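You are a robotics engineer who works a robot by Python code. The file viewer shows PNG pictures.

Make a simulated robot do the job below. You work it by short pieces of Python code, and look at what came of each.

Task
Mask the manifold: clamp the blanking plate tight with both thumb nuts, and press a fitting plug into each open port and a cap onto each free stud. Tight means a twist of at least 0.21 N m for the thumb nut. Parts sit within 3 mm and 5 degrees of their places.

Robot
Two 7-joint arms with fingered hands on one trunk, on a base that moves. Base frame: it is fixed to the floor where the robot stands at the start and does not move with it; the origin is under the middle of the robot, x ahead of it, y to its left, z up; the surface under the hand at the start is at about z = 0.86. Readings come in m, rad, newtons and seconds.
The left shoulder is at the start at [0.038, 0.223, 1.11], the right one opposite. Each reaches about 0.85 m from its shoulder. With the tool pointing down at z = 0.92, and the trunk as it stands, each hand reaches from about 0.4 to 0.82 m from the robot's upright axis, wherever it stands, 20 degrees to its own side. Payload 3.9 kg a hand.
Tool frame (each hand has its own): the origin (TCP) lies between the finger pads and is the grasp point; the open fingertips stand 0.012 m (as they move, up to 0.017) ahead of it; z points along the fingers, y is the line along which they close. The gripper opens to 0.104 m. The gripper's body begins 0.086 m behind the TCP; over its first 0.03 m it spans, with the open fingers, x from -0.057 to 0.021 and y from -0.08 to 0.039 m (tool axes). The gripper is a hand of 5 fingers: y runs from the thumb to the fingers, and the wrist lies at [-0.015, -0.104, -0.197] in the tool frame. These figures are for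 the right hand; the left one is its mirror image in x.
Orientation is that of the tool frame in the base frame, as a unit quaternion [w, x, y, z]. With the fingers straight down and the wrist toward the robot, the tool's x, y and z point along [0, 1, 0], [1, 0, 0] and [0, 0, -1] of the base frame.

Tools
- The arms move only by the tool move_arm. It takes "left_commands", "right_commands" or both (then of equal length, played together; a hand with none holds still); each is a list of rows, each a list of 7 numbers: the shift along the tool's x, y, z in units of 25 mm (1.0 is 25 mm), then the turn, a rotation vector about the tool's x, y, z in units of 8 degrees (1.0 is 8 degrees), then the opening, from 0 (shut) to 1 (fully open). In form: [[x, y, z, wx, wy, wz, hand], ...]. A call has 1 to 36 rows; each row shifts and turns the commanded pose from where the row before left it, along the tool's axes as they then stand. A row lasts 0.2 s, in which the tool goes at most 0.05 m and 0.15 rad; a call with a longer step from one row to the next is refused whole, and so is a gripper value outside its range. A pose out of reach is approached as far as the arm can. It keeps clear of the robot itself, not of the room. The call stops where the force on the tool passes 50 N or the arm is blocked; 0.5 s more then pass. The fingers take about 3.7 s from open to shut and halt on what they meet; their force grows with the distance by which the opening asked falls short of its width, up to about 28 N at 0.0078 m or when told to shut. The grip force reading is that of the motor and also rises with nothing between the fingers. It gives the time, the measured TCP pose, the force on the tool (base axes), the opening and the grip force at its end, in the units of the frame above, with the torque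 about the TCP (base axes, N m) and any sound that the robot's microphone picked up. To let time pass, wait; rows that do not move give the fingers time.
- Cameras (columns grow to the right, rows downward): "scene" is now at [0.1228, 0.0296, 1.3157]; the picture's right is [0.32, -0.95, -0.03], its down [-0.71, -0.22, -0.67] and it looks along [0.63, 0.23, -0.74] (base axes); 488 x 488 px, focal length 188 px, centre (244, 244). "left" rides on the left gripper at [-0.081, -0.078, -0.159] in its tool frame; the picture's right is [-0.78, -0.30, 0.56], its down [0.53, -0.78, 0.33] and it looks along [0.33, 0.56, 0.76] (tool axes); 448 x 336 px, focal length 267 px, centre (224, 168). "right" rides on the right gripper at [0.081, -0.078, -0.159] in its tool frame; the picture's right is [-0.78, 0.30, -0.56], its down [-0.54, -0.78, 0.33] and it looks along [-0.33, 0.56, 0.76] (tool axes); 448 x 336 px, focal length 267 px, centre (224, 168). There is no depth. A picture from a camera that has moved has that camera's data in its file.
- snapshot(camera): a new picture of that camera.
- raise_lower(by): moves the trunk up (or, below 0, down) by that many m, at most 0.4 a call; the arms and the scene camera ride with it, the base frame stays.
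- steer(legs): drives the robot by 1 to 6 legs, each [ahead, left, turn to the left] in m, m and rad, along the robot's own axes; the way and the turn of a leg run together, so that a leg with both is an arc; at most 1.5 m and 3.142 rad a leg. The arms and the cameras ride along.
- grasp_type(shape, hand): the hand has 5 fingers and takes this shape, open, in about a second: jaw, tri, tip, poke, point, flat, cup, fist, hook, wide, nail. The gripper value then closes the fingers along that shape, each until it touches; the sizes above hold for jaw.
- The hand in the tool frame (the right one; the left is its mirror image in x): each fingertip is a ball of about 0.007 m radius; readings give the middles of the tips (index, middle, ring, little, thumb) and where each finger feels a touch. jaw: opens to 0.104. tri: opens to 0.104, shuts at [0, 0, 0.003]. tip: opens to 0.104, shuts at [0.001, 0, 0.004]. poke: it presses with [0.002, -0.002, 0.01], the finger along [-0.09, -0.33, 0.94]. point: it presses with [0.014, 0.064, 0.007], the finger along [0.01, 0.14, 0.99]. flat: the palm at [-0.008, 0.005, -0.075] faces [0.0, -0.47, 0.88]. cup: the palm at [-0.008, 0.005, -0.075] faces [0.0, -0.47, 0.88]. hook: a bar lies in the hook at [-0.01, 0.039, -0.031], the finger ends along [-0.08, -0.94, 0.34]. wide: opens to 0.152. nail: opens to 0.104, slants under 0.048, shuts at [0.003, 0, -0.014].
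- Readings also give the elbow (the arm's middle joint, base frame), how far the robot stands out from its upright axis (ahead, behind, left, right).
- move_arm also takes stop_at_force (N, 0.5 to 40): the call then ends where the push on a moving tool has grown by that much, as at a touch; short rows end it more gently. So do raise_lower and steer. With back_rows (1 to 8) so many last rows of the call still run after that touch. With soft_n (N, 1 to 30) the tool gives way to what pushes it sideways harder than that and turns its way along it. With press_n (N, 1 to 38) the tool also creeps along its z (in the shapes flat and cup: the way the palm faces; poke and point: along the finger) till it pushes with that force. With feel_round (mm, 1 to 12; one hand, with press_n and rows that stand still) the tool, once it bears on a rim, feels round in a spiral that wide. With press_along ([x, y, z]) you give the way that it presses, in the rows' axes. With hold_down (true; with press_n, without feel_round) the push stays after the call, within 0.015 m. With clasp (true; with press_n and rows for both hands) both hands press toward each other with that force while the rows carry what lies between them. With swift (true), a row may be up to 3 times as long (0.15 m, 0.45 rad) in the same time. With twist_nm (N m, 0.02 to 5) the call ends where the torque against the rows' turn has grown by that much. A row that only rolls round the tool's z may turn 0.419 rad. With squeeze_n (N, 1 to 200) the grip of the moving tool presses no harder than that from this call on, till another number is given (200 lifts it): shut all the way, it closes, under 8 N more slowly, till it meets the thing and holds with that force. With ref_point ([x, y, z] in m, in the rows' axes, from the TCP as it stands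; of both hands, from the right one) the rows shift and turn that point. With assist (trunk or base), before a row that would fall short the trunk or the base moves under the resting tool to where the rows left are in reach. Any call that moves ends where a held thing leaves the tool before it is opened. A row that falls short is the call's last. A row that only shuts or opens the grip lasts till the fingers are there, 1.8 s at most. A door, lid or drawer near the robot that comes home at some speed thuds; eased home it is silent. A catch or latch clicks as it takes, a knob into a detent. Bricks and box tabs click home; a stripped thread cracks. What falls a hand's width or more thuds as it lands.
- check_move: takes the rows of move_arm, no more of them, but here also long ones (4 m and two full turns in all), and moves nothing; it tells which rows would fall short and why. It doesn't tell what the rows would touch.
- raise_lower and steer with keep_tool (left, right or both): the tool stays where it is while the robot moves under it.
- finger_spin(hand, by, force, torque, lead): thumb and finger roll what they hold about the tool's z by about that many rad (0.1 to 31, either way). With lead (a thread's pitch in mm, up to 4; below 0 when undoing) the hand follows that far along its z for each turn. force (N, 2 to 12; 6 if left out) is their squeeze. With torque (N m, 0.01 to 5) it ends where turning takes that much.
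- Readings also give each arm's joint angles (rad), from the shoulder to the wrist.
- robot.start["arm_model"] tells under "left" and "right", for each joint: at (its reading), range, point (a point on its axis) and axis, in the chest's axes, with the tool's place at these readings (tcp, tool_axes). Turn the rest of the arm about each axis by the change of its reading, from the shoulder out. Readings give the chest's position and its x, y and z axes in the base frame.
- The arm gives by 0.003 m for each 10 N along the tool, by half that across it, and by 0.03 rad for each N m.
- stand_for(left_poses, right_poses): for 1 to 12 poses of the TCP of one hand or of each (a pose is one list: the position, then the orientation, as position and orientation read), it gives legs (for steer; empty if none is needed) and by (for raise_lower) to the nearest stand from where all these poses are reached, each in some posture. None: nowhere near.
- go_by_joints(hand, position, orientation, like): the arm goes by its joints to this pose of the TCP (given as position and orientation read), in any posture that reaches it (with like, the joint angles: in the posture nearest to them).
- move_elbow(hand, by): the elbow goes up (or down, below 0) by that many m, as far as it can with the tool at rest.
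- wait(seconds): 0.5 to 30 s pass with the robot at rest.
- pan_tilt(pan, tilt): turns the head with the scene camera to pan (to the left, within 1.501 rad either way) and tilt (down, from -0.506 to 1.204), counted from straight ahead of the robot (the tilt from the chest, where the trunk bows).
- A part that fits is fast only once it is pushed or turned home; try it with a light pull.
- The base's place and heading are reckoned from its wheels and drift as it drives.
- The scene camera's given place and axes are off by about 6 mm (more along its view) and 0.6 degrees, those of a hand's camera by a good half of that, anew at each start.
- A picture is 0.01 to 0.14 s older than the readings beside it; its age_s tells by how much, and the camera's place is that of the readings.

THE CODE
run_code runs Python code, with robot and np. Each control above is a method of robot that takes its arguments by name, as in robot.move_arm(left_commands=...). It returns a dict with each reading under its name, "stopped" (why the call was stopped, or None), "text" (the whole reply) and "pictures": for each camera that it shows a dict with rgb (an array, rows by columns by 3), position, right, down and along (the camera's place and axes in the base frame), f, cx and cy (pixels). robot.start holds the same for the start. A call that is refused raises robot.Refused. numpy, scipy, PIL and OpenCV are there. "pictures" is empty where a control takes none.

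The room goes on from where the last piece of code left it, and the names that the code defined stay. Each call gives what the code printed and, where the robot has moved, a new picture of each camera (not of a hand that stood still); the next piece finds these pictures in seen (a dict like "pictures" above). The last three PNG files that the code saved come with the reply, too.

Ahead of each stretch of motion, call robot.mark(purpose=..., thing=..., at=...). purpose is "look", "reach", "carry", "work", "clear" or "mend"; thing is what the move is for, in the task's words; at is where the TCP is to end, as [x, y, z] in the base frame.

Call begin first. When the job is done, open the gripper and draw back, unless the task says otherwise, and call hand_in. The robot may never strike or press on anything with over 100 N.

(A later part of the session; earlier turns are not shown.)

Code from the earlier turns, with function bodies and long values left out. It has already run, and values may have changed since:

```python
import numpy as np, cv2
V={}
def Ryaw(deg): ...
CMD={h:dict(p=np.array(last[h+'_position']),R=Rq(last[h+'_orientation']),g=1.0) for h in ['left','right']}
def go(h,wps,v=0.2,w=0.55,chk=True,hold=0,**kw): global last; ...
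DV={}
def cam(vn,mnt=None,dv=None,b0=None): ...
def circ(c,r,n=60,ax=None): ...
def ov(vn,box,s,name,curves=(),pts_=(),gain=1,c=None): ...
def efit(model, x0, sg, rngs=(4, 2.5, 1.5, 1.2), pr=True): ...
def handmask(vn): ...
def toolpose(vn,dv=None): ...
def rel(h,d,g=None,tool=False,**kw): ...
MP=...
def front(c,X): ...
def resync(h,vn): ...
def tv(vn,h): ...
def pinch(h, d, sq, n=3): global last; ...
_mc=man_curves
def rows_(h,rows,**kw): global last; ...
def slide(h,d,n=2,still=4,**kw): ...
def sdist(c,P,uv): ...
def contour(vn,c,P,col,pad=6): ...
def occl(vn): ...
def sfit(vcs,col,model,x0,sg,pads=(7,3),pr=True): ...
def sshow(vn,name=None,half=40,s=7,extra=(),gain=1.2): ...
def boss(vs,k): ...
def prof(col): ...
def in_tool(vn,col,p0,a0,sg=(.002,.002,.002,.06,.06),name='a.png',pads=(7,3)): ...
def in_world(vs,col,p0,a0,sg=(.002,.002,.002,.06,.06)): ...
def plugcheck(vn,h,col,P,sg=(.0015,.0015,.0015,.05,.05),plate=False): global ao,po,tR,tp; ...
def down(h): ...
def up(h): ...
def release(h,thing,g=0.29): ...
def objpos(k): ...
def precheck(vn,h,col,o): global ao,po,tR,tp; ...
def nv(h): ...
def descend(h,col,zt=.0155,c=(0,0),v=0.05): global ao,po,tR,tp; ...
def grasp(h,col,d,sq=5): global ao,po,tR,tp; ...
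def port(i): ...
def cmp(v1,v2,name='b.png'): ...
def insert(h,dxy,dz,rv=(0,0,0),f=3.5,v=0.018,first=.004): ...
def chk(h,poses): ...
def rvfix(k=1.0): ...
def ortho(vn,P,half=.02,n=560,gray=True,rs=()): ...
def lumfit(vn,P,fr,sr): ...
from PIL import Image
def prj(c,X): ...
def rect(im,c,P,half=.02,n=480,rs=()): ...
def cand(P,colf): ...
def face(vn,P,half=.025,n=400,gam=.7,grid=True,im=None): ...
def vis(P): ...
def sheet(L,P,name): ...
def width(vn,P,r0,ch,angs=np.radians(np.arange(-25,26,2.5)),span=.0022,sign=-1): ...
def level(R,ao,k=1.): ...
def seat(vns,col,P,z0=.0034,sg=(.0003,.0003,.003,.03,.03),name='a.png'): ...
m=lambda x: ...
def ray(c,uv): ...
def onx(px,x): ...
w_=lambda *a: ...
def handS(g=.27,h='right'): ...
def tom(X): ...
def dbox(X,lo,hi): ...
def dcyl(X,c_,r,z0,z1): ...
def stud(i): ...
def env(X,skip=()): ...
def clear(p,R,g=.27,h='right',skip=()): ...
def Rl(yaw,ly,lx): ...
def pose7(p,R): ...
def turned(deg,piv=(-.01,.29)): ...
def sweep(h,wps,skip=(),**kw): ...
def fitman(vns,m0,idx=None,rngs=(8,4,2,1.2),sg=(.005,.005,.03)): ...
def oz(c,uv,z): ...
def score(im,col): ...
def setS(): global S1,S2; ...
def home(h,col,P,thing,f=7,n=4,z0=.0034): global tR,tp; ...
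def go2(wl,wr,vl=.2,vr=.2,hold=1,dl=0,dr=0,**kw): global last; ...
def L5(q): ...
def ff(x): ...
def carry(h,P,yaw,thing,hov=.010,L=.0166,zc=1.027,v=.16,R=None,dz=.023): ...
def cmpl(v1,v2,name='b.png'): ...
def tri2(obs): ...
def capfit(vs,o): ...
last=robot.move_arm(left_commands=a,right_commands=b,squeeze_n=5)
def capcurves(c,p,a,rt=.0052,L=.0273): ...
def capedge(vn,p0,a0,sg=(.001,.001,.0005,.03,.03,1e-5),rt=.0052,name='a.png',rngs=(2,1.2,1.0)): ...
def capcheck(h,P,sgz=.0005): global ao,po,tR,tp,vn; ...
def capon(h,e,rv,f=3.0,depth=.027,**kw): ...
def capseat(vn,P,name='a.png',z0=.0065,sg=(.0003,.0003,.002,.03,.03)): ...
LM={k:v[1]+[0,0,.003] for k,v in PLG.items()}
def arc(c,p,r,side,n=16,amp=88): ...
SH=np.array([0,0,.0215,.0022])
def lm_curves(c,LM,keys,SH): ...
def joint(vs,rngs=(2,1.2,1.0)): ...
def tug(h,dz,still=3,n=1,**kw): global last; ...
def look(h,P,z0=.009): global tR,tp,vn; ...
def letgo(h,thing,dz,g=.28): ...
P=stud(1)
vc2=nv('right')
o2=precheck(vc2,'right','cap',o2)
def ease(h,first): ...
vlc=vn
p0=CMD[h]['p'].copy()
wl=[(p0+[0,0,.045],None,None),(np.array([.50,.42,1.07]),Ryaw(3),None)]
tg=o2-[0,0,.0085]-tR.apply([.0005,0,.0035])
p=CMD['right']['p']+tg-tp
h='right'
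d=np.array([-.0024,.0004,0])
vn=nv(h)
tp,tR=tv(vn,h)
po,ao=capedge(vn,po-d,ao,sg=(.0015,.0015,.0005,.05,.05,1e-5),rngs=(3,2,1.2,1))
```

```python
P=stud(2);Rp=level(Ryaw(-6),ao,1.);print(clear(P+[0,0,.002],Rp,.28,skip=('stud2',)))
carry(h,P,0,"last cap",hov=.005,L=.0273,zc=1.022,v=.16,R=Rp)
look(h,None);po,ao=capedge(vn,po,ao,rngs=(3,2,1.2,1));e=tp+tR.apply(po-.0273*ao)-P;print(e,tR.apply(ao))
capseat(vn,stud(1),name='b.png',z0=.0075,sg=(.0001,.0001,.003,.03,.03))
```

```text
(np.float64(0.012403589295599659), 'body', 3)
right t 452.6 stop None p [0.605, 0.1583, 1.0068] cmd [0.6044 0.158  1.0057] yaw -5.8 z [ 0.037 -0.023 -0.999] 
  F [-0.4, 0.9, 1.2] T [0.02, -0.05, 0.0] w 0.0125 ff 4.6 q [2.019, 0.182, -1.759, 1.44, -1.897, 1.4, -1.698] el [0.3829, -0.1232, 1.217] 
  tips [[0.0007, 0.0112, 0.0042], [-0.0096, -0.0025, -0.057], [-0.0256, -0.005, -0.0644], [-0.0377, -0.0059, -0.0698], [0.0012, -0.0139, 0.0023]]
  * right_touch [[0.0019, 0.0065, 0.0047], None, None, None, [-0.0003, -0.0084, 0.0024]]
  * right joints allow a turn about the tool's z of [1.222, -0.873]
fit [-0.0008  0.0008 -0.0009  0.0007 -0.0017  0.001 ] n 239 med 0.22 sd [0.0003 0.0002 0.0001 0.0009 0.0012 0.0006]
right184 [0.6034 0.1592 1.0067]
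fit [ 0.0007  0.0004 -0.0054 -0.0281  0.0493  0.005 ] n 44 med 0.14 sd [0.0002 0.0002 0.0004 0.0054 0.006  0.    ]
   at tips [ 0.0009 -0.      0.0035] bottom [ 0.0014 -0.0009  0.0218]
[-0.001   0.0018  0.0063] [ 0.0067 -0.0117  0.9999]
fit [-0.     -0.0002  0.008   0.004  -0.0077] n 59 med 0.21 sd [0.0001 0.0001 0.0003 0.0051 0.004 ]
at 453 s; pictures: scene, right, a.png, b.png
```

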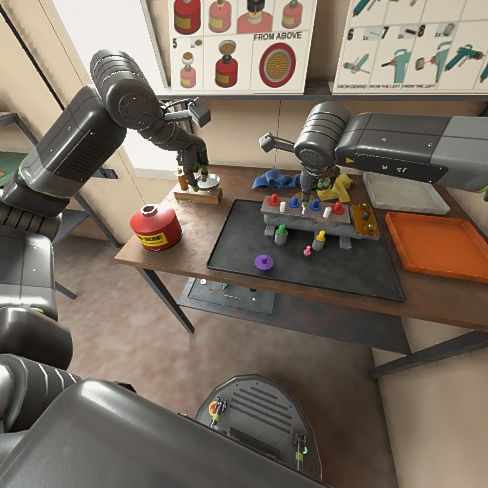

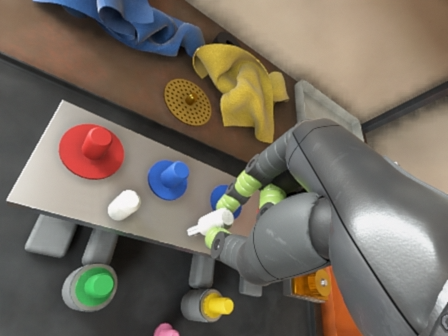

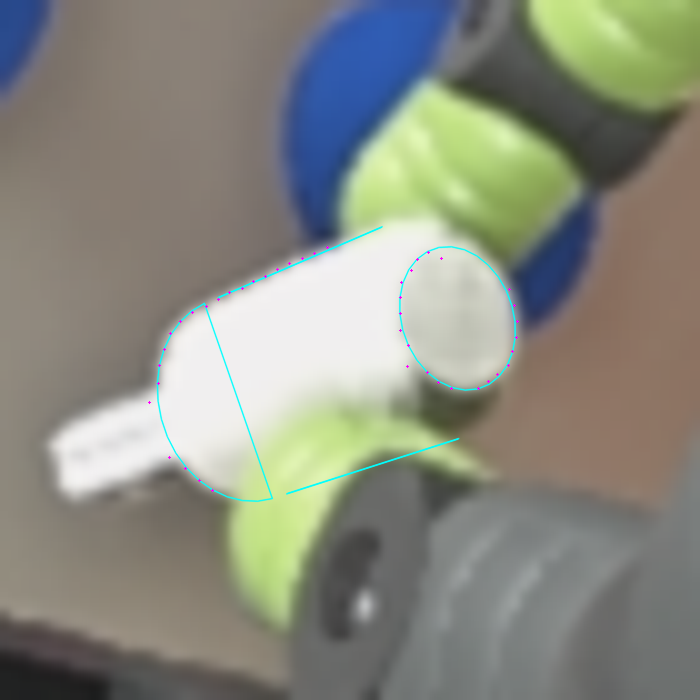

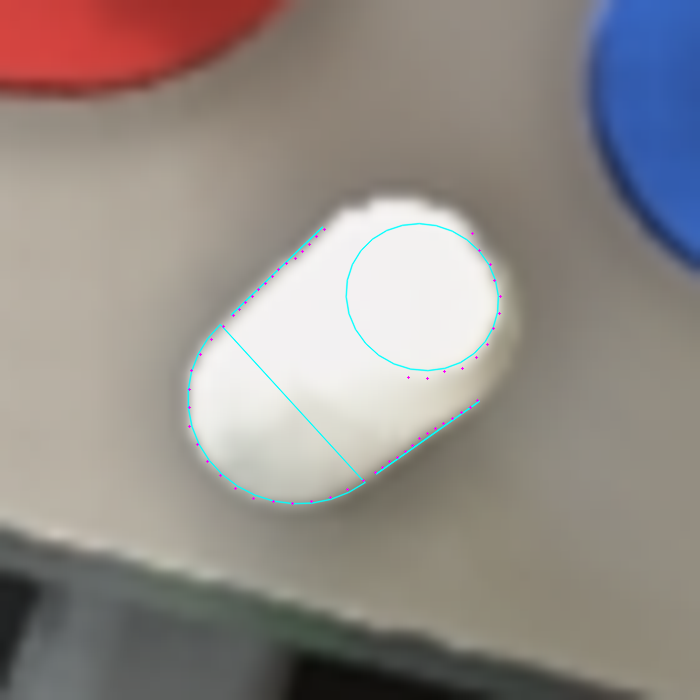

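```python
robot.mark(purpose="work",thing="last cap",at=list(CMD[h]['p']-[e[0],e[1],.026]))
capon(h,e*[1,.9,1],(0,0,0),f=3.5,squeeze_n=6)
look(h,None);po,ao=capedge(vn,po,ao,rngs=(3,2,1.2,1));e=tp+tR.apply(po-.0273*ao)-P;print(e,tR.apply(ao))
if e[2]<-.012: capseat(vn,P,z0=e[2]+.0273,sg=(.0001,.0001,.003,.03,.03))
```

```text
right t 455.2 stop stopped in row 11 (right hand): the force on the tool changed by as much as was asked; the commanded pose now lies on the row's line, as far along as the tool got p [0.6046, 0.1571, 0.9805] cmd [0.6054 0.1563 0.9723] yaw -5.8 z [ 0.037 -0.023 -0.999] 
  F [-0.4, -0.4, 0.9] T [0.02, 0.0, -0.02] w 0.0126 ff 5.8 q [1.981, 0.187, -1.785, 1.461, -1.939, 1.372, -1.662] el [0.383, -0.1261, 1.202] 
  tips [[0.0007, 0.0112, 0.0042], [-0.0094, -0.003, -0.0581], [-0.025, -0.0038, -0.065], [-0.036, -0.0066, -0.0698], [0.0009, -0.0126, 0.0022]]
  * right_touch [[0.0011, 0.0061, 0.003], None, None, None, [0.0002, -0.008, 0.002]]
  * right joints allow a turn about the tool's z of [1.396, -1.047]
  * stopped in row 11 (right hand) the force on the tool changed by as much as was asked; the commanded pose now lies on the row's line, as far along as the tool got
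fit [-0.001   0.0003 -0.0003  0.0014 -0.0013  0.0009] n 216 med 0.13 sd [0.0002 0.0002 0.0001 0.0008 0.0011 0.0005]
right185 [0.6045 0.1582 0.9802]
fit [ 0.0001  0.0006 -0.0059 -0.0272  0.0516  0.005 ] n 45 med 0.12 sd [0.0002 0.0002 0.0004 0.0051 0.0054 0.    ]
   at tips [0.0003 0.0001 0.0035] bottom [ 0.0008 -0.0008  0.0214]
[ 0.0001  0.0002 -0.0197] [ 0.0097 -0.0115  0.9999]
fit [ 0.0001  0.0001  0.008   0.0056 -0.0106] n 45 med 0.12 sd [0.0001 0.0001 0.0002 0.005  0.0043]
at 455 s; pictures: scene, right, a.png
```

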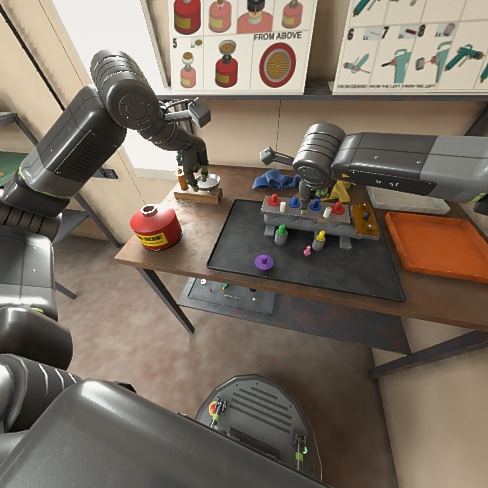

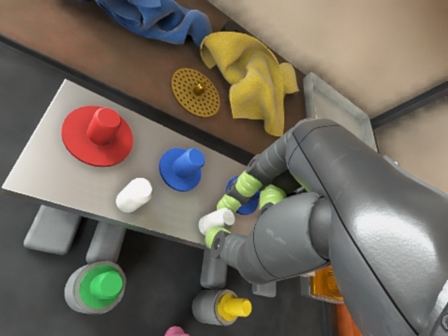

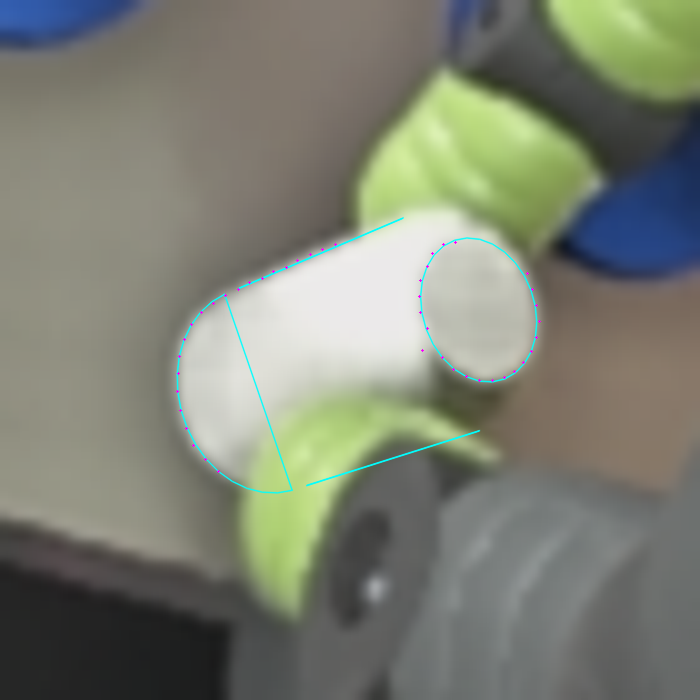

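```python
rows_(h,[[0]*7]*7,press_n=14,press_along=down(h),squeeze_n=13);snapd='snap' in str(last.get('heard'));Fz=last[h+'_force'][2];look(h,P,z0=.008)
if snapd: ease(h,Fz*.0007);look(h,P,z0=.008)
```

```text
right t 456.9 stop None p [0.6036, 0.1564, 0.9756] cmd [0.6046 0.1571 0.9805] yaw -6.0 z [ 0.046 -0.021 -0.999] 
  F [-0.2, -0.1, 11.9] T [0.03, 0.04, -0.04] w 0.0112 ff 13.4 q [1.972, 0.187, -1.791, 1.468, -1.955, 1.365, -1.648] el [0.3855, -0.1268, 1.2] 
  tips [[0.0007, 0.0112, 0.0042], [-0.0094, -0.0019, -0.0586], [-0.025, -0.0038, -0.065], [-0.037, -0.0056, -0.0702], [-0.0005, -0.0118, 0.0017]]
  * left_mean force [0.38, 0.01, 0.07]
  * right_mean force [0.05, -0.57, 9.64]
  * right_touch [[0.0004, 0.007, 0.0042], None, None, None, [-0.0011, -0.0067, 0.0023]]
  * right joints allow a turn about the tool's z of [1.396, -1.047]
  * heard snap
fit [-0.0008 -0.0009 -0.0007  0.0023 -0.0011 -0.0003] n 205 med 0.16 sd [0.0002 0.0002 0.0001 0.0009 0.0012 0.0006]
right186 [0.6039 0.1583 0.9755]
fit [-0.0001 -0.0001  0.0074  0.0167 -0.0129] n 42 med 0.12 sd [0.0001 0.0001 0.0002 0.0055 0.0045]
tug 0.00833 t 457.9 p [0.6052, 0.1578, 0.9779] F [2.6, -0.9, 0.0] mean [1.8, -0.37, 0.56] ff 13.1 heard None None [[0.0003, 0.0066, 0.0047], None, None, None, [-0.0002, -0.0072, 0.0018]]
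tug 0.001243 t 458.8 p [0.605, 0.1576, 0.9783] F [2.4, -0.1, -2.1] mean [2.34, 0.05, -1.31] ff 12.7 heard None None [[0.0011, 0.007, 0.0045], None, None, None, [-0.0003, -0.0066, 0.0021]]
fit [-0.0007  0.0017 -0.0004 -0.0005 -0.0014  0.001 ] n 224 med 0.14 sd [0.0002 0.0002 0.0001 0.0009 0.0011 0.0005]
right187 [0.6038 0.1581 0.9775]
fit [-0.0001 -0.0001  0.0075  0.018  -0.0163] n 43 med 0.11 sd [0.0001 0.0001 0.0002 0.0052 0.0044]
at 459 s; pictures: scene, a.png
```

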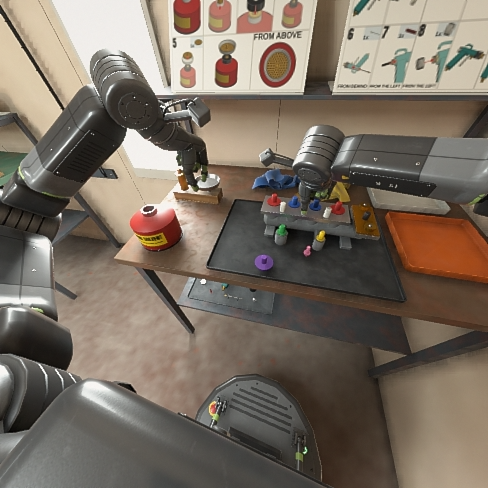

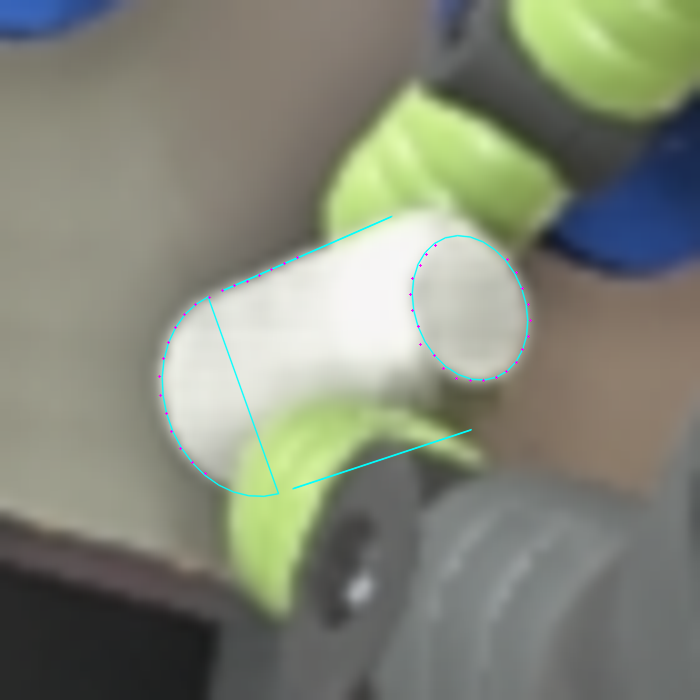

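```python
resync(h,vn);letgo(h,"last cap",0,.27);look(h,P,z0=.0075);resync(h,vn);Image.open('a.png').save('c.png')
P=stud(3);Rp=Ryaw(0);tg=P+[0,0,.0099-.009]-Rp.apply([.0005,-.0005,.0035]);p0=CMD[h]['p'].copy()
wps=[(np.r_[p0[:2],1.017],None,None),(np.r_[tg[:2],1.017],Rp,None),(tg+[0,0,.012],None,None),(tg,None,None)];sweep(h,wps,v=.08)
robot.mark(purpose="mend",thing="first cap (2.5 mm proud)",at=list(tg))
go(h,wps,v=.08,hold=1)
x=look(h,P,z0=.0099);d=tR.inv().apply(P+x[:3]-[0,0,.009]-tp)-[.0005,-.0005,.0035];print(d)
capseat(vn,stud(2),name='b.png',z0=.0075,sg=(.0001,.0001,.003,.03,.03))
```

```text
right t 460.4 stop None p [0.6039, 0.1564, 0.9781] cmd [0.6044 0.1579 0.9779] yaw -5.8 z [ 0.038 -0.025 -0.999] 
  F [-0.3, 0.3, -0.2] T [0.01, 0.03, 0.02] w 0.0284 ff 0.0 q [1.979, 0.187, -1.787, 1.468, -1.943, 1.372, -1.655] el [0.3839, -0.1259, 1.2013] 
  tips [[0.0003, 0.0218, 0.0044], [-0.0089, -0.0054, -0.0489], [-0.0255, -0.0068, -0.058], [-0.0373, -0.0073, -0.0643], [-0.0001, -0.0215, 0.0031]]
  * left_mean force [-0.12, 0.23, 0.08]
  * right_mean force [0.86, -0.11, -0.62]
  * right joints allow a turn about the tool's z of [1.396, -1.047]
fit [-0.0008  0.0003  0.0005  0.0015 -0.0012  0.0011] n 221 med 0.23 sd [0.0002 0.0002 0.0001 0.0009 0.0011 0.0006]
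right188 [0.6031 0.1584 0.9782]
fit [-0.0001 -0.0001  0.0076  0.0109 -0.0144] n 73 med 0.24 sd [0.0001 0.0001 0.0002 0.0045 0.0047]
10 ['9 stud2', '9 stud2', '12 stud2', '16 stud2', '21 stud2', '26 plug3', '26 plug3', '26 plug3', '25 plug3', '24 plug3', '25 plug3', '27 plug3', '29 plug3', '30 stud3', '24 stud3', '19 stud3', '14 stud3', '10 stud3', '10 stud3', '9 stud3']
right t 462.9 stop None p [0.6135, 0.0972, 0.9836] cmd [0.6118 0.0966 0.983 ] yaw -0.3 z [-0.    -0.008 -1.   ] 
  F [0.1, -1.4, 0.1] T [-0.02, 0.01, -0.03] w 0.0286 ff 0.0 q [1.972, 0.382, -1.761, 1.548, -1.909, 1.293, -1.85] el [0.3739, -0.1887, 1.1953] 
  tips [[0.0003, 0.0218, 0.0044], [-0.0084, -0.0041, -0.0481], [-0.0254, -0.0066, -0.0561], [-0.036, -0.0074, -0.0622], [-0.0001, -0.0215, 0.0031]]
  * right joints allow a turn about the tool's z of [1.745, -0.698]
fit [ 0.0001  0.0005 -0.0002  0.0008 -0.0001 -0.0015] n 205 med 0.12 sd [0.0002 0.0002 0.0001 0.0009 0.0012 0.0005]
right189 [0.6128 0.0976 0.9838]
fit [-0.     -0.      0.01    0.0182 -0.0137] n 63 med 0.11 sd [0.0001 0.0001 0.0002 0.005  0.0043]
[-0.001  -0.001   0.0008]
fit [ 0.     -0.      0.007  -0.0046 -0.0066] n 57 med 0.13 sd [0.0001 0.0001 0.0004 0.0049 0.0038]
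at 463 s; pictures: scene, right, c.png, a.png, b.png
```

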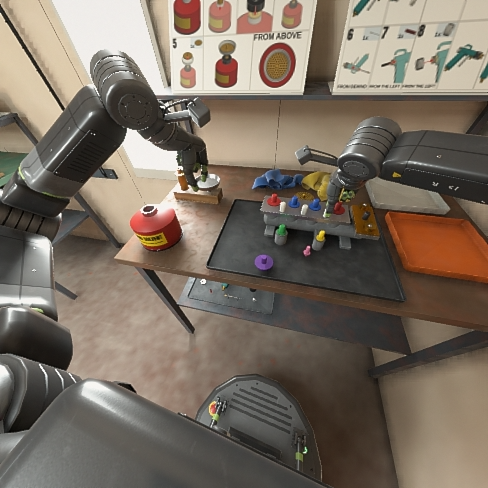

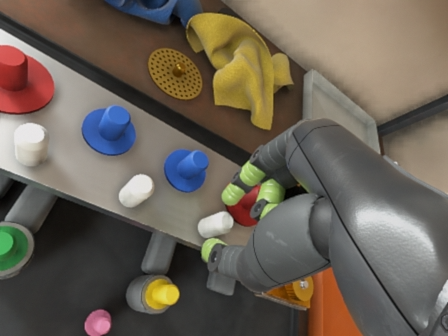

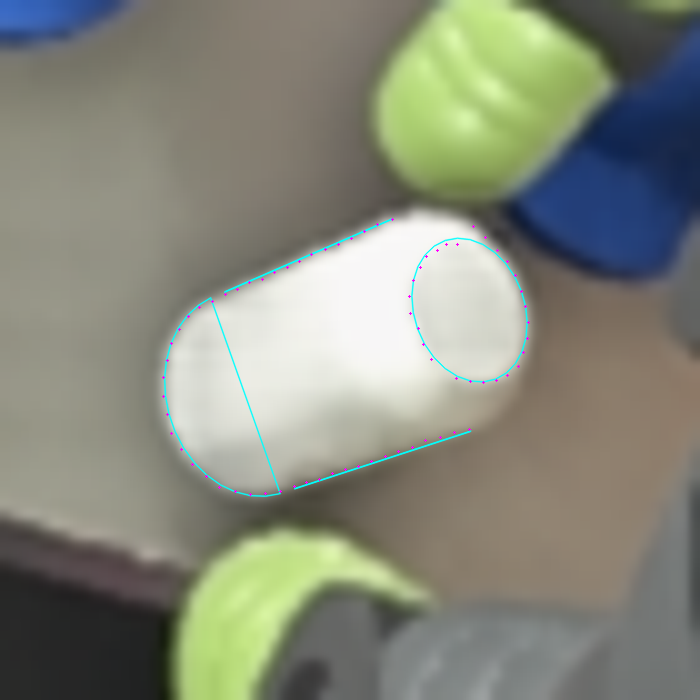

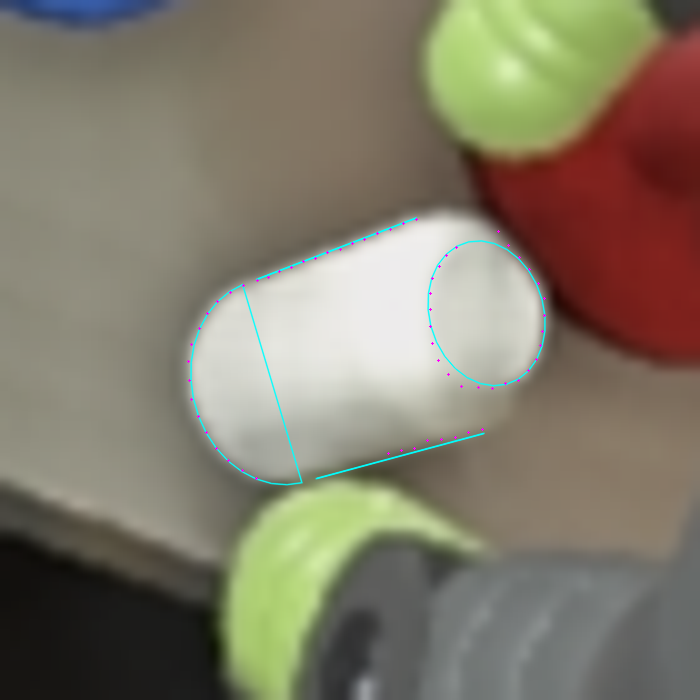

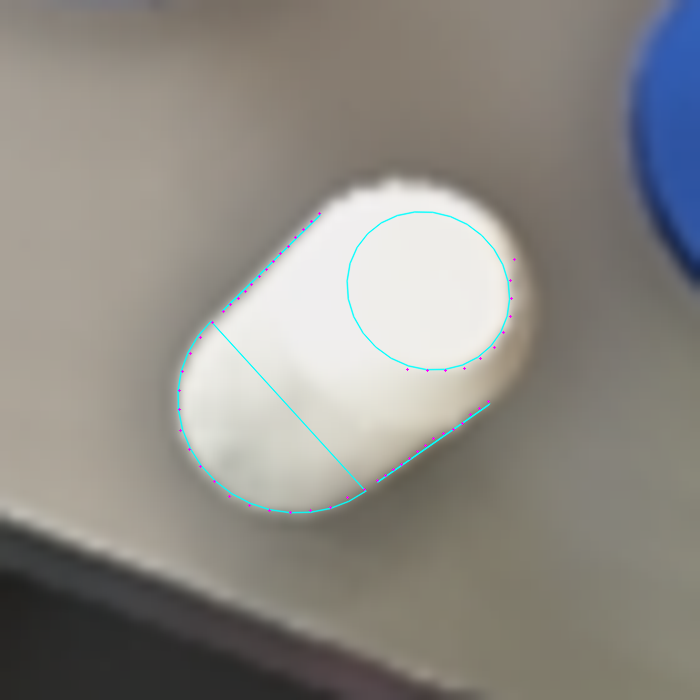

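```python
pinch(h,d*[1,1,0],13,n=2)
rows_(h,[[0]*7]*7,press_n=14,press_along=down(h),squeeze_n=13);Fz=last[h+'_force'][2];x=look(h,P,z0=.009)
```

```text
right t 465.0 stop None p [0.6116, 0.0954, 0.9831] cmd [0.6108 0.0957 0.983 ] yaw -0.5 z [-0.001 -0.01  -1.   ] 
  F [-0.5, -1.6, 0.4] T [0.01, 0.0, -0.01] w 0.0077 ff 12.7 q [1.972, 0.384, -1.761, 1.553, -1.911, 1.293, -1.847] el [0.3721, -0.1893, 1.1956] 
  tips [[0.0012, 0.0103, 0.0042], [-0.008, -0.0028, -0.0553], [-0.0242, -0.0069, -0.0629], [-0.0355, -0.007, -0.0677], [-0.0007, -0.0144, 0.003]]
  * left_mean force [-0.01, -0.06, 0.05]
  * right_mean force [-0.53, -1.34, -0.11]
  * right_touch [[0.0017, 0.0064, 0.0036], None, None, None, [0.0004, -0.0075, 0.0027]]
  * right joints allow a turn about the tool's z of [1.745, -0.698]
right t 466.6 stop None p [0.6127, 0.0956, 0.9805] cmd [0.6108 0.0957 0.983 ] yaw -0.0 z [ 0.004  0.004 -1.   ] 
  F [-1.0, -3.5, 13.3] T [0.0, 0.04, -0.09] w 0.0084 ff 13.1 q [1.962, 0.389, -1.761, 1.553, -1.922, 1.278, -1.848] el [0.3735, -0.1929, 1.1926] 
  tips [[0.0012, 0.0103, 0.0042], [-0.0076, -0.0026, -0.0574], [-0.0246, -0.0035, -0.0654], [-0.0372, -0.0053, -0.0707], [-0.0007, -0.0144, 0.003]]
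  * left_mean force [0.12, 0.01, 0.02]
  * right_mean force [-1.98, -2.85, 10.93]
  * right_touch [[0.0012, 0.0064, 0.0041], None, None, None, [-0.0001, -0.0091, 0.0028]]
  * right joints allow a turn about the tool's z of [1.745, -0.698]
fit [ 0.0004  0.0001  0.0001  0.0004  0.0002 -0.0002] n 206 med 0.13 sd [0.0002 0.0002 0.0001 0.0009 0.0012 0.0005]
right190 [0.6122 0.0967 0.9804]
fit [-0.0001 -0.0001  0.0097  0.0178 -0.0084] n 42 med 0.11 sd [0.0001 0.0001 0.0002 0.0054 0.0041]
at 467 s; pictures: scene, right, a.png
```

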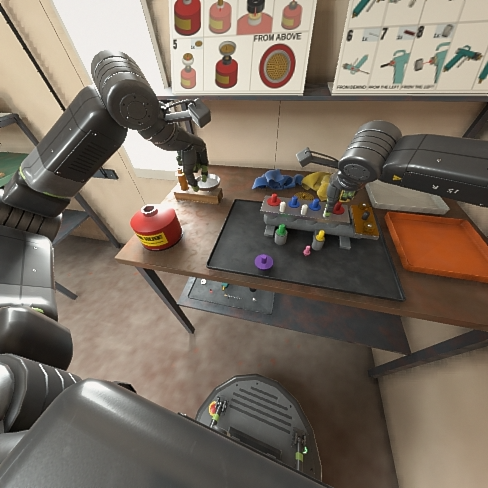

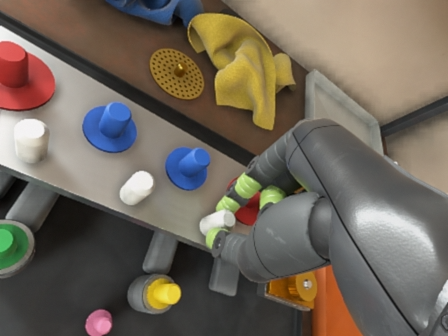

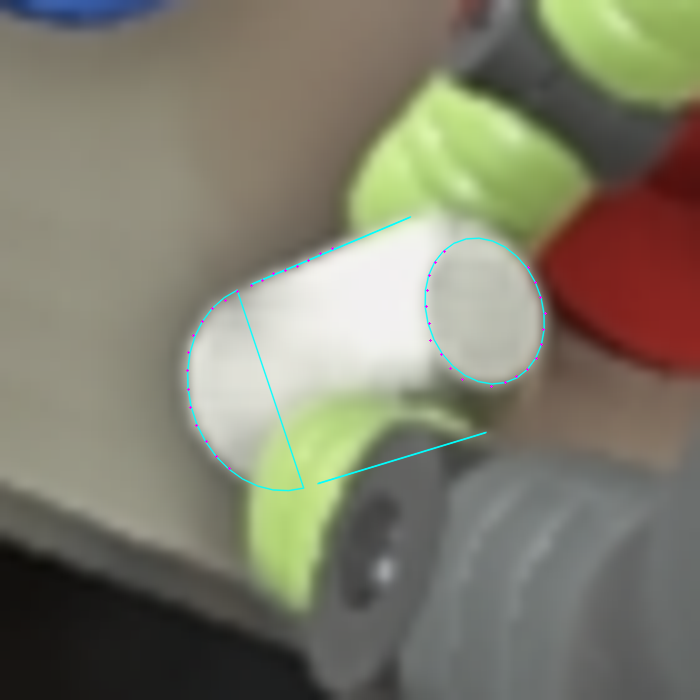

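```python
po=tR.inv().apply(P+x[:3]-tp);ao=tR.inv().apply([x[3],x[4],1])
robot.mark(purpose="mend",thing="first cap",at=list(tp+[0,0,.026]))
t=CMD[h]['R'].inv().apply([-.0003,-.0008,.0095])/.025/2
rows_(h,[list(t)+[0,0,0,0]]*2,squeeze_n=9)
rel(h,[0,0,.011],v=.02,stop_at_force=12)
look(h,None);po,ao=capedge(vn,po,ao,sg=(.001,.001,.002,.04,.04,1e-5),rngs=(3,2,1.2,1));e=tp+tR.apply(po-.0273*ao)-P;print(e,tR.apply(ao))
x=capseat(vn,P,z0=e[2]+.0273,sg=(.0002,.0002,.003,.03,.03))
if 'pop' in str(last.get('heard')) and not last['stopped']:
    po=tR.inv().apply(P+x[:3]-tp);resync(h,vn);rel(h,[0,0,.0273-x[2]+.005],v=.04,hold=1,squeeze_n=5.5)
    look(h,None);po,ao=capedge(vn,po,ao,rngs=(3,2,1.2,1));e=tp+tR.apply(po-.0273*ao)-P;print(e,tR.apply(ao))
```

```text
right t 467.5 stop None p [0.6129, 0.0947, 0.9825] cmd [0.6127 0.0956 0.9805] yaw 0.2 z [-0.004 -0.001 -1.   ] 
  F [0.2, -1.4, 2.8] T [-0.02, 0.0, -0.01] w 0.0085 ff 9.6 q [1.967, 0.393, -1.758, 1.553, -1.909, 1.285, -1.857] el [0.371, -0.1922, 1.195] 
  tips [[0.0012, 0.0103, 0.0042], [-0.0076, -0.0015, -0.0589], [-0.0246, -0.0035, -0.0654], [-0.0372, -0.0053, -0.0707], [0.001, -0.0149, 0.0031]]
  * right_touch [[0.0024, 0.0066, 0.0036], None, None, None, [0.001, -0.0089, 0.0036]]
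  * right joints allow a turn about the tool's z of [1.745, -0.698]
right t 469.1 stop None p [0.6134, 0.0958, 0.9929] cmd [0.6129 0.0947 0.9935] yaw 0.2 z [-0.004 -0.001 -1.   ] 
  F [-0.9, -0.5, 0.7] T [0.0, -0.03, -0.03] w 0.0068 ff 4.0 q [1.983, 0.389, -1.747, 1.545, -1.892, 1.299, -1.873] el [0.3721, -0.1905, 1.1937] 
  tips [[0.0011, 0.0122, 0.004], [-0.0079, -0.0023, -0.0566], [-0.0251, -0.0041, -0.0644], [-0.0372, -0.0061, -0.0694], [-0.0002, -0.0145, 0.0033]]
  * right_touch [[0.0014, 0.0076, 0.004], None, None, None, [-0.002, -0.0079, 0.003]]
  * right joints allow a turn about the tool's z of [1.571, -0.698]
  * heard pop
fit [ 0.0009 -0.     -0.0001  0.0007  0.0018 -0.0016] n 213 med 0.12 sd [0.0002 0.0002 0.0001 0.0009 0.0011 0.0005]
right191 [0.6123 0.0963 0.9931]
fit [ 0.0012 -0.0007 -0.0072 -0.0235  0.068   0.005 ] n 42 med 0.11 sd [0.0004 0.0004 0.0008 0.0067 0.0062 0.    ]
   at tips [ 0.0014 -0.0015  0.0035] bottom [ 0.0018 -0.0026  0.02  ]
[-0.0016  0.0009 -0.0055] [ 0.0705 -0.0213  0.9973]
fit [ 0.0003  0.0003  0.0217  0.0658 -0.0231] n 43 med 0.12 sd [0.0001 0.0002 0.0003 0.0058 0.0052]
right t 470.1 stop None p [0.6127, 0.0964, 1.0032] cmd [0.6129 0.0961 1.0036] yaw 0.2 z [-0.004 -0.001 -1.   ] 
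  F [-0.2, -0.2, 0.2] T [-0.02, 0.01, -0.01] w 0.0076 ff 3.1 q [1.997, 0.389, -1.735, 1.539, -1.874, 1.311, -1.887] el [0.3694, -0.1911, 1.2033] 
  tips [[0.0014, 0.0104, 0.0038], [-0.0076, -0.003, -0.0536], [-0.025, -0.0064, -0.0617], [-0.0368, -0.0068, -0.0664], [-0.0002, -0.0145, 0.0033]]
  * right_touch [[0.0007, 0.0055, 0.0037], None, None, None, [0.0, -0.0083, 0.0027]]
  * right joints allow a turn about the tool's z of [1.571, -0.698]
fit [-0.0016  0.0012 -0.0001 -0.     -0.0015  0.0012] n 233 med 0.13 sd [0.0002 0.0002 0.0001 0.0009 0.0011 0.0005]
right192 [0.6116 0.0961 1.0033]
fit [ 0.0011 -0.0016 -0.007  -0.0272  0.0242  0.005 ] n 45 med 0.11 sd [0.0002 0.0002 0.0004 0.0051 0.0054 0.    ]
   at tips [ 0.0014 -0.0018  0.0035] bottom [ 0.0018 -0.0022  0.0203]
[-0.002   0.0008  0.0044] [ 0.0281 -0.0265  0.9993]
at 470 s; pictures: scene, right, a.png
```

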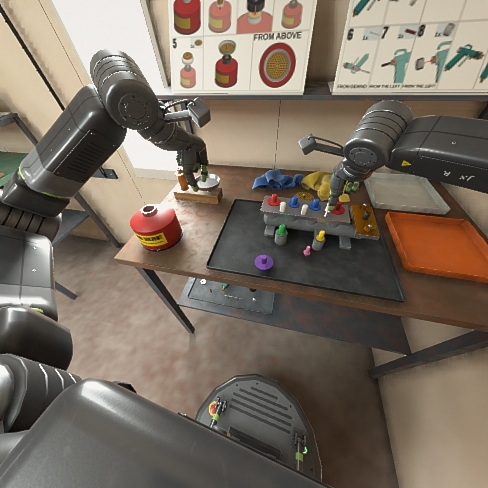

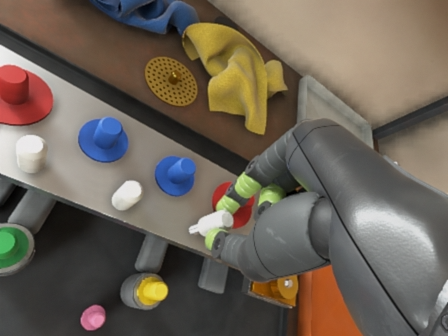

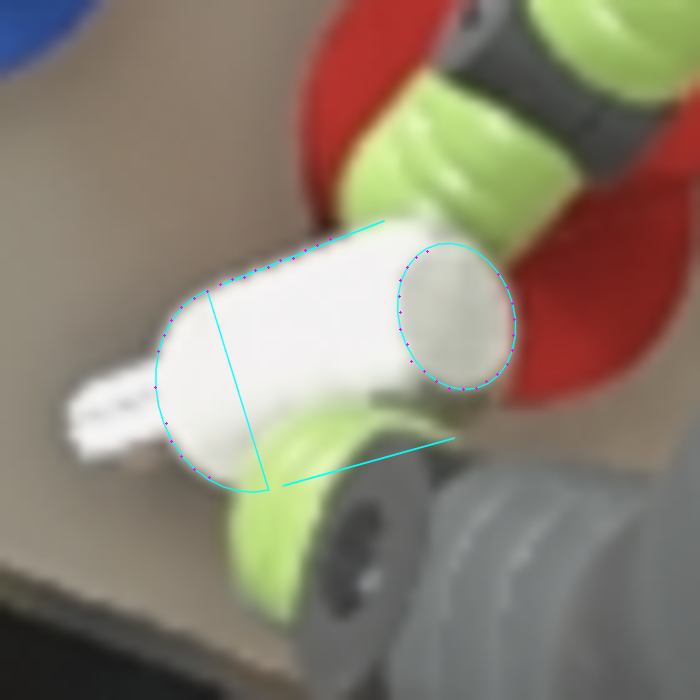

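```python
robot.mark(purpose="work",thing="first cap",at=list(CMD[h]['p']-[e[0],e[1],.025]))
capon(h,e*[.75,1,1],rvfix(.5),f=3.5,squeeze_n=6.5)
look(h,None);po,ao=capedge(vn,po,ao,rngs=(3,2,1.2,1));e=tp+tR.apply(po-.0273*ao)-P;print(e,tR.apply(ao))
if e[2]<-.012: capseat(vn,P,z0=e[2]+.0273,sg=(.0001,.0001,.003,.03,.03))
```

```text
right t 472.6 stop stopped in row 10 (right hand): the force on the tool changed by as much as was asked; the commanded pose now lies on the row's line, as far along as the tool got p [0.6135, 0.0957, 0.9812] cmd [0.6141 0.0955 0.9722] yaw 0.0 z [ 0.011 -0.017 -1.   ] 
  F [-0.9, -0.7, 0.3] T [-0.03, 0.02, 0.0] w 0.0083 ff 3.8 q [1.969, 0.386, -1.763, 1.56, -1.93, 1.292, -1.848] el [0.3738, -0.19, 1.1956] 
  tips [[0.0009, 0.0102, 0.0047], [-0.0076, -0.0032, -0.0543], [-0.025, -0.0064, -0.0617], [-0.0364, -0.0067, -0.0683], [0.0005, -0.0157, 0.0027]]
  * right_touch [[0.0012, 0.0053, 0.0036], None, None, None, [-0.0009, -0.0087, 0.0035]]
  * right joints allow a turn about the tool's z of [1.745, -0.698]
  * stopped in row 10 (right hand) the force on the tool changed by as much as was asked; the commanded pose now lies on the row's line, as far along as the tool got
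fit [-0.0007  0.0004 -0.0005  0.0002  0.0002 -0.0002] n 202 med 0.13 sd [0.0002 0.0002 0.0001 0.0009 0.0012 0.0005]
right193 [0.6128 0.0957 0.9812]
fit [ 0.001  -0.0015 -0.0071 -0.0341  0.0283  0.005 ] n 45 med 0.1 sd [0.0002 0.0002 0.0004 0.005  0.0052 0.    ]
   at tips [ 0.0013 -0.0018  0.0035] bottom [ 0.0019 -0.0022  0.0202]
[-0.0004  0.0001 -0.0176] [ 0.0155 -0.0174  0.9997]
fit [-0.0001 -0.0001  0.0101  0.0176 -0.0123] n 46 med 0.12 sd [0.0001 0.0001 0.0002 0.0049 0.0041]
at 473 s; pictures: scene, right, a.png
```

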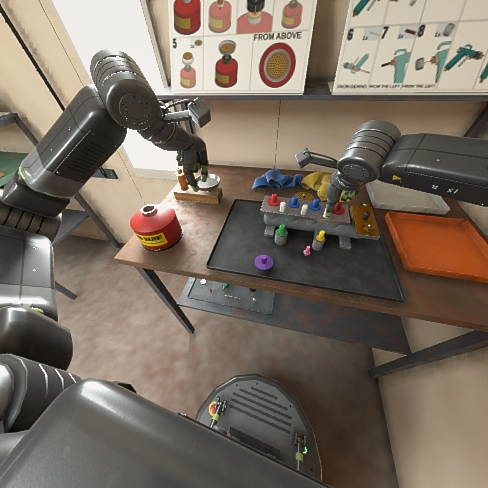

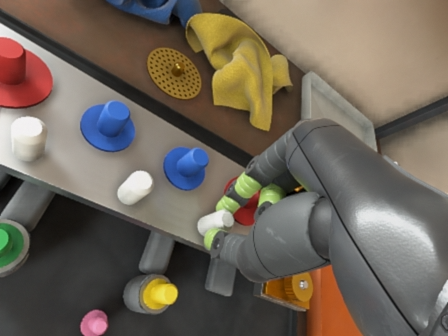

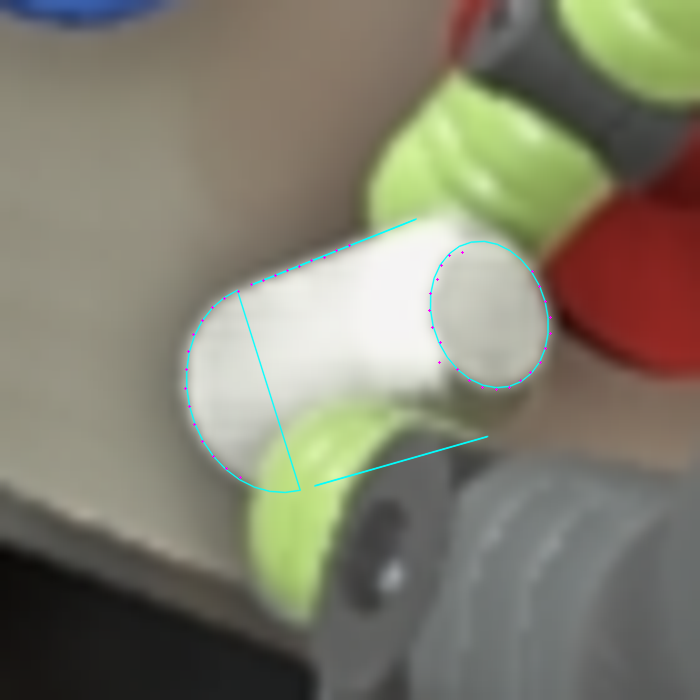

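```python
rows_(h,[[0]*7]*5,press_n=5,press_along=down(h),squeeze_n=12);x=look(h,P,z0=.009)
```

```text
right t 474.1 stop None p [0.6129, 0.0953, 0.9791] cmd [0.6135 0.0957 0.9812] yaw 0.0 z [ 0.014 -0.017 -1.   ] 
  F [-2.5, -0.8, 5.3] T [-0.07, 0.0, -0.02] w 0.0077 ff 12.1 q [1.963, 0.387, -1.765, 1.56, -1.939, 1.286, -1.845] el [0.3748, -0.191, 1.1914] 
  tips [[0.0026, 0.0091, 0.004], [-0.0077, -0.0021, -0.0597], [-0.0253, -0.0043, -0.065], [-0.0376, -0.0058, -0.0695], [0.0, -0.0136, 0.0034]]
  * left_mean force [0.25, 0.16, -0.05]
  * right_mean force [-1.8, 0.06, 3.69]
  * right_touch [[0.0018, 0.0056, 0.0038], None, None, None, [-0.0006, -0.0089, 0.0038]]
  * right joints allow a turn about the tool's z of [1.745, -0.698]
fit [-0.0004  0.0008 -0.0013  0.0011  0.0003 -0.0007] n 202 med 0.12 sd [0.0002 0.0002 0.0001 0.0009 0.0012 0.0005]
right194 [0.6131 0.0959 0.9794]
fit [ 0.      0.      0.0097  0.02   -0.0089] n 40 med 0.11 sd [0.0001 0.0001 0.0002 0.0054 0.0041]
at 474 s; pictures: scene, a.png
```

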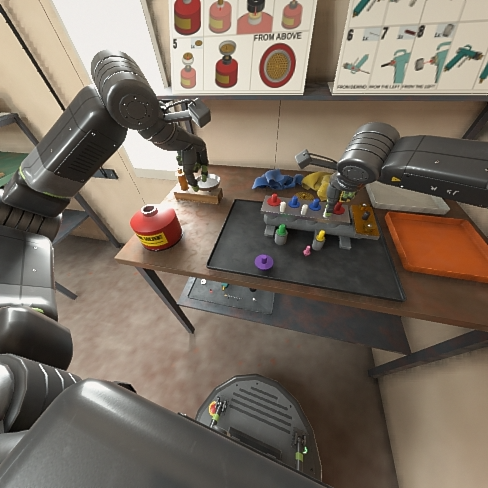

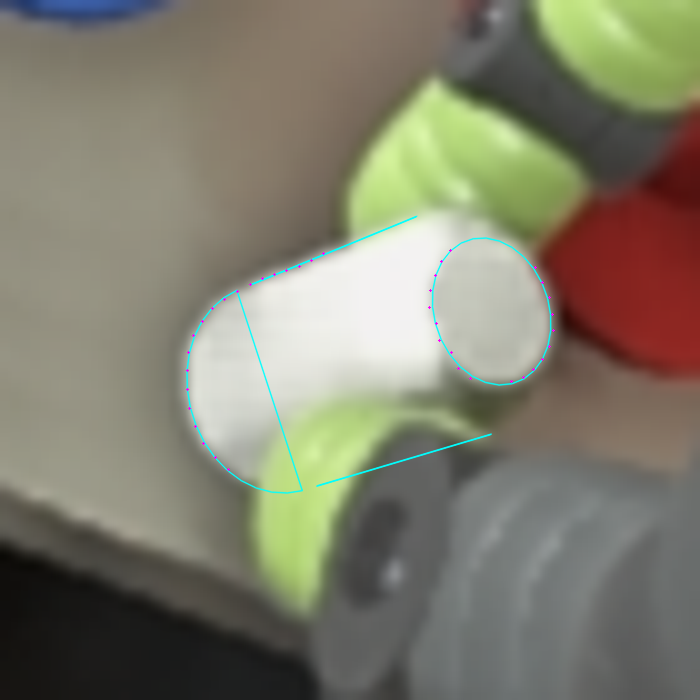

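```python
def relook(v):
    handmask(v)
    def m(x):
        c=cam(v,dv=x);C=_mc(MP,c);return [(v,c,X,front(c,X)) for X in C[4:8]+[C[14],C[16]]+lm_curves(c,LM,list(LM),SH)]
    DV[v]=efit(m,np.zeros(6),[.0007]*3+[.003]*3,rngs=(2.5,1.5,1.0))
def capmulti(vs,P,z0,sg=(.002,.002,.003,.03,.03,.0005)):
    keep={v:V[v].get('mask') for v in vs}
    for v in vs: V[v]['mask']=occl(v)
    m=lambda x:[(v,cam(v),X,None) for v in vs for X in capcurves(cam(v),P+x[:3],[x[3],x[4],1],.005,x[5])]
    x=efit(m,[0,0,z0,0,0,.0273],sg,rngs=(3,2,1.2,1.0))
    for v in vs: V[v]['mask']=keep[v]
    return x
print(vc2,vlc);relook(vc2)
x3_=capmulti(['right174','right189','left176','left177',vlc],stud(3),.0095)
x3_=capmulti(['right174','right189','left176','left177',vlc,vc2,vc2,vc2],stud(3),.0095)
capmulti([vlc,'right184','right185','right189','right193'],stud(1),.0075)
capmulti(['right188','right189','right192','right193'],stud(2),.0075)
c=cam(vc2);ov(vc2,(205,0,265,30),20,'a.png',curves=[circ(stud(3)*[1,1,0]+[0,0,MP['zt']+k],.0078,40) for k in(0,.0038)]+_mc(MP,c)[4:8]+lm_curves(c,LM,['p4'],SH)[1:2],gain=1.0)
ov(vc2,(205,0,265,30),20,'b.png');
```

```text
right175 left181
fit [ 0.0006 -0.0005  0.0003 -0.0008 -0.0006  0.0009] n 97 med 0.23 sd [0.0004 0.0004 0.0002 0.0017 0.0015 0.0011]
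fit [ 0.0002 -0.0004  0.0091 -0.0125  0.0027  0.0286] n 343 med 0.24 sd [0.0001 0.     0.0001 0.0049 0.0027 0.0002]
fit [ 0.0001 -0.0004  0.0092 -0.0137 -0.0007  0.0286] n 391 med 0.25 sd [0.0001 0.     0.0001 0.0037 0.0023 0.0001]
fit [-0.0002 -0.0002  0.0079 -0.0106 -0.0114  0.028 ] n 304 med 0.24 sd [0.     0.     0.0001 0.0028 0.0018 0.0002]
fit [-0.0001 -0.0001  0.0076 -0.0073 -0.0049  0.0281] n 249 med 0.24 sd [0.0001 0.0001 0.0001 0.0043 0.003  0.0002]
at 474 s; pictures: a.png, b.png
```

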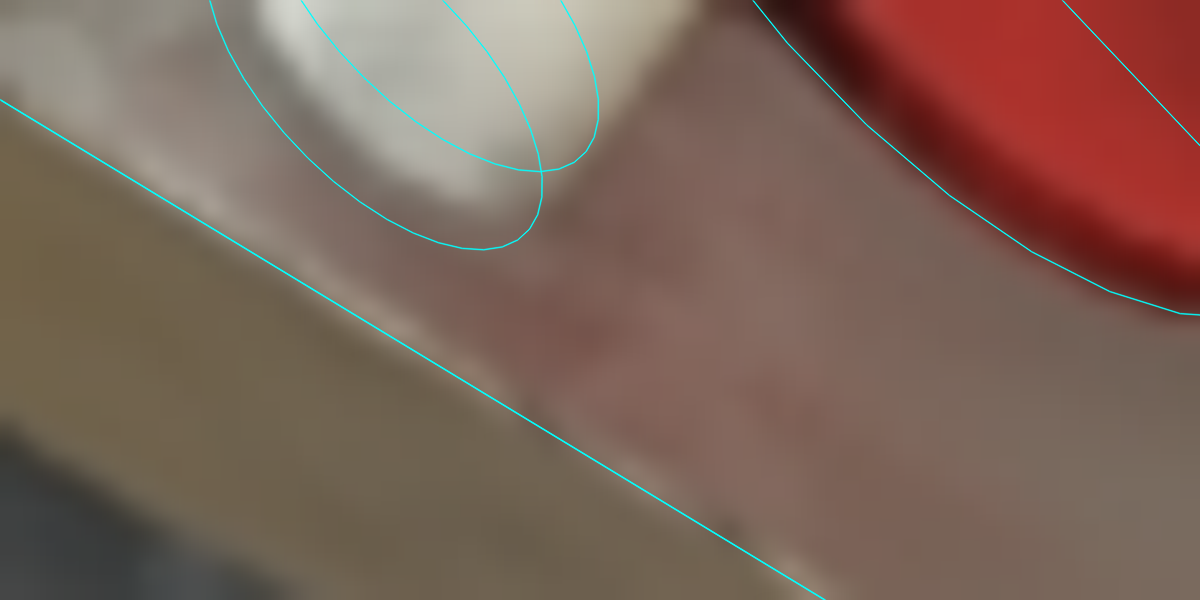

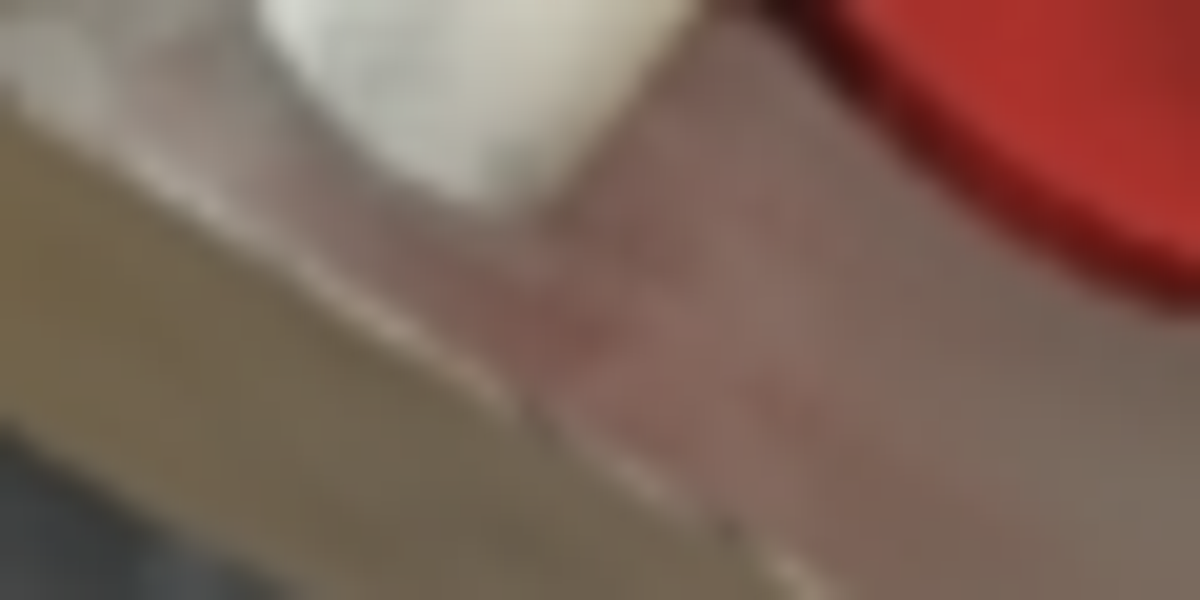

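```python
slide(h,[-.0016,.0006,0],n=1,still=3,press_n=6,press_along=down(h),squeeze_n=13);x=look(h,P,z0=.009)
```

```text
right t 475.1 stop None p [0.6126, 0.0957, 0.979] cmd [0.6129 0.0953 0.9791] yaw 0.0 z [ 0.017 -0.017 -1.   ] 
  F [-1.0, 0.4, 4.6] T [0.01, 0.01, 0.0] w 0.0077 ff 13.4 q [1.963, 0.387, -1.765, 1.564, -1.941, 1.288, -1.84] el [0.3737, -0.1908, 1.1946] 
  tips [[0.0012, 0.0086, 0.0035], [-0.0077, -0.0021, -0.0597], [-0.0253, -0.0043, -0.065], [-0.0376, -0.0058, -0.0695], [0.0, -0.0136, 0.0034]]
  * left_mean force [-0.07, -0.16, -0.19]
  * right_mean force [-0.56, -0.18, 5.28]
  * right_touch [[0.0012, 0.0052, 0.0042], None, None, None, [-0.0003, -0.009, 0.0033]]
  * right joints allow a turn about the tool's z of [1.745, -0.698]
fit [-0.0004  0.0009 -0.0013  0.0015  0.0004 -0.0005] n 204 med 0.13 sd [0.0002 0.0002 0.0001 0.0009 0.0011 0.0005]
right195 [0.6128 0.0963 0.9793]
fit [-0.      0.      0.0097  0.0232 -0.0142] n 42 med 0.12 sd [0.0001 0.0001 0.0002 0.0052 0.0042]
at 475 s; pictures: scene, a.png
```

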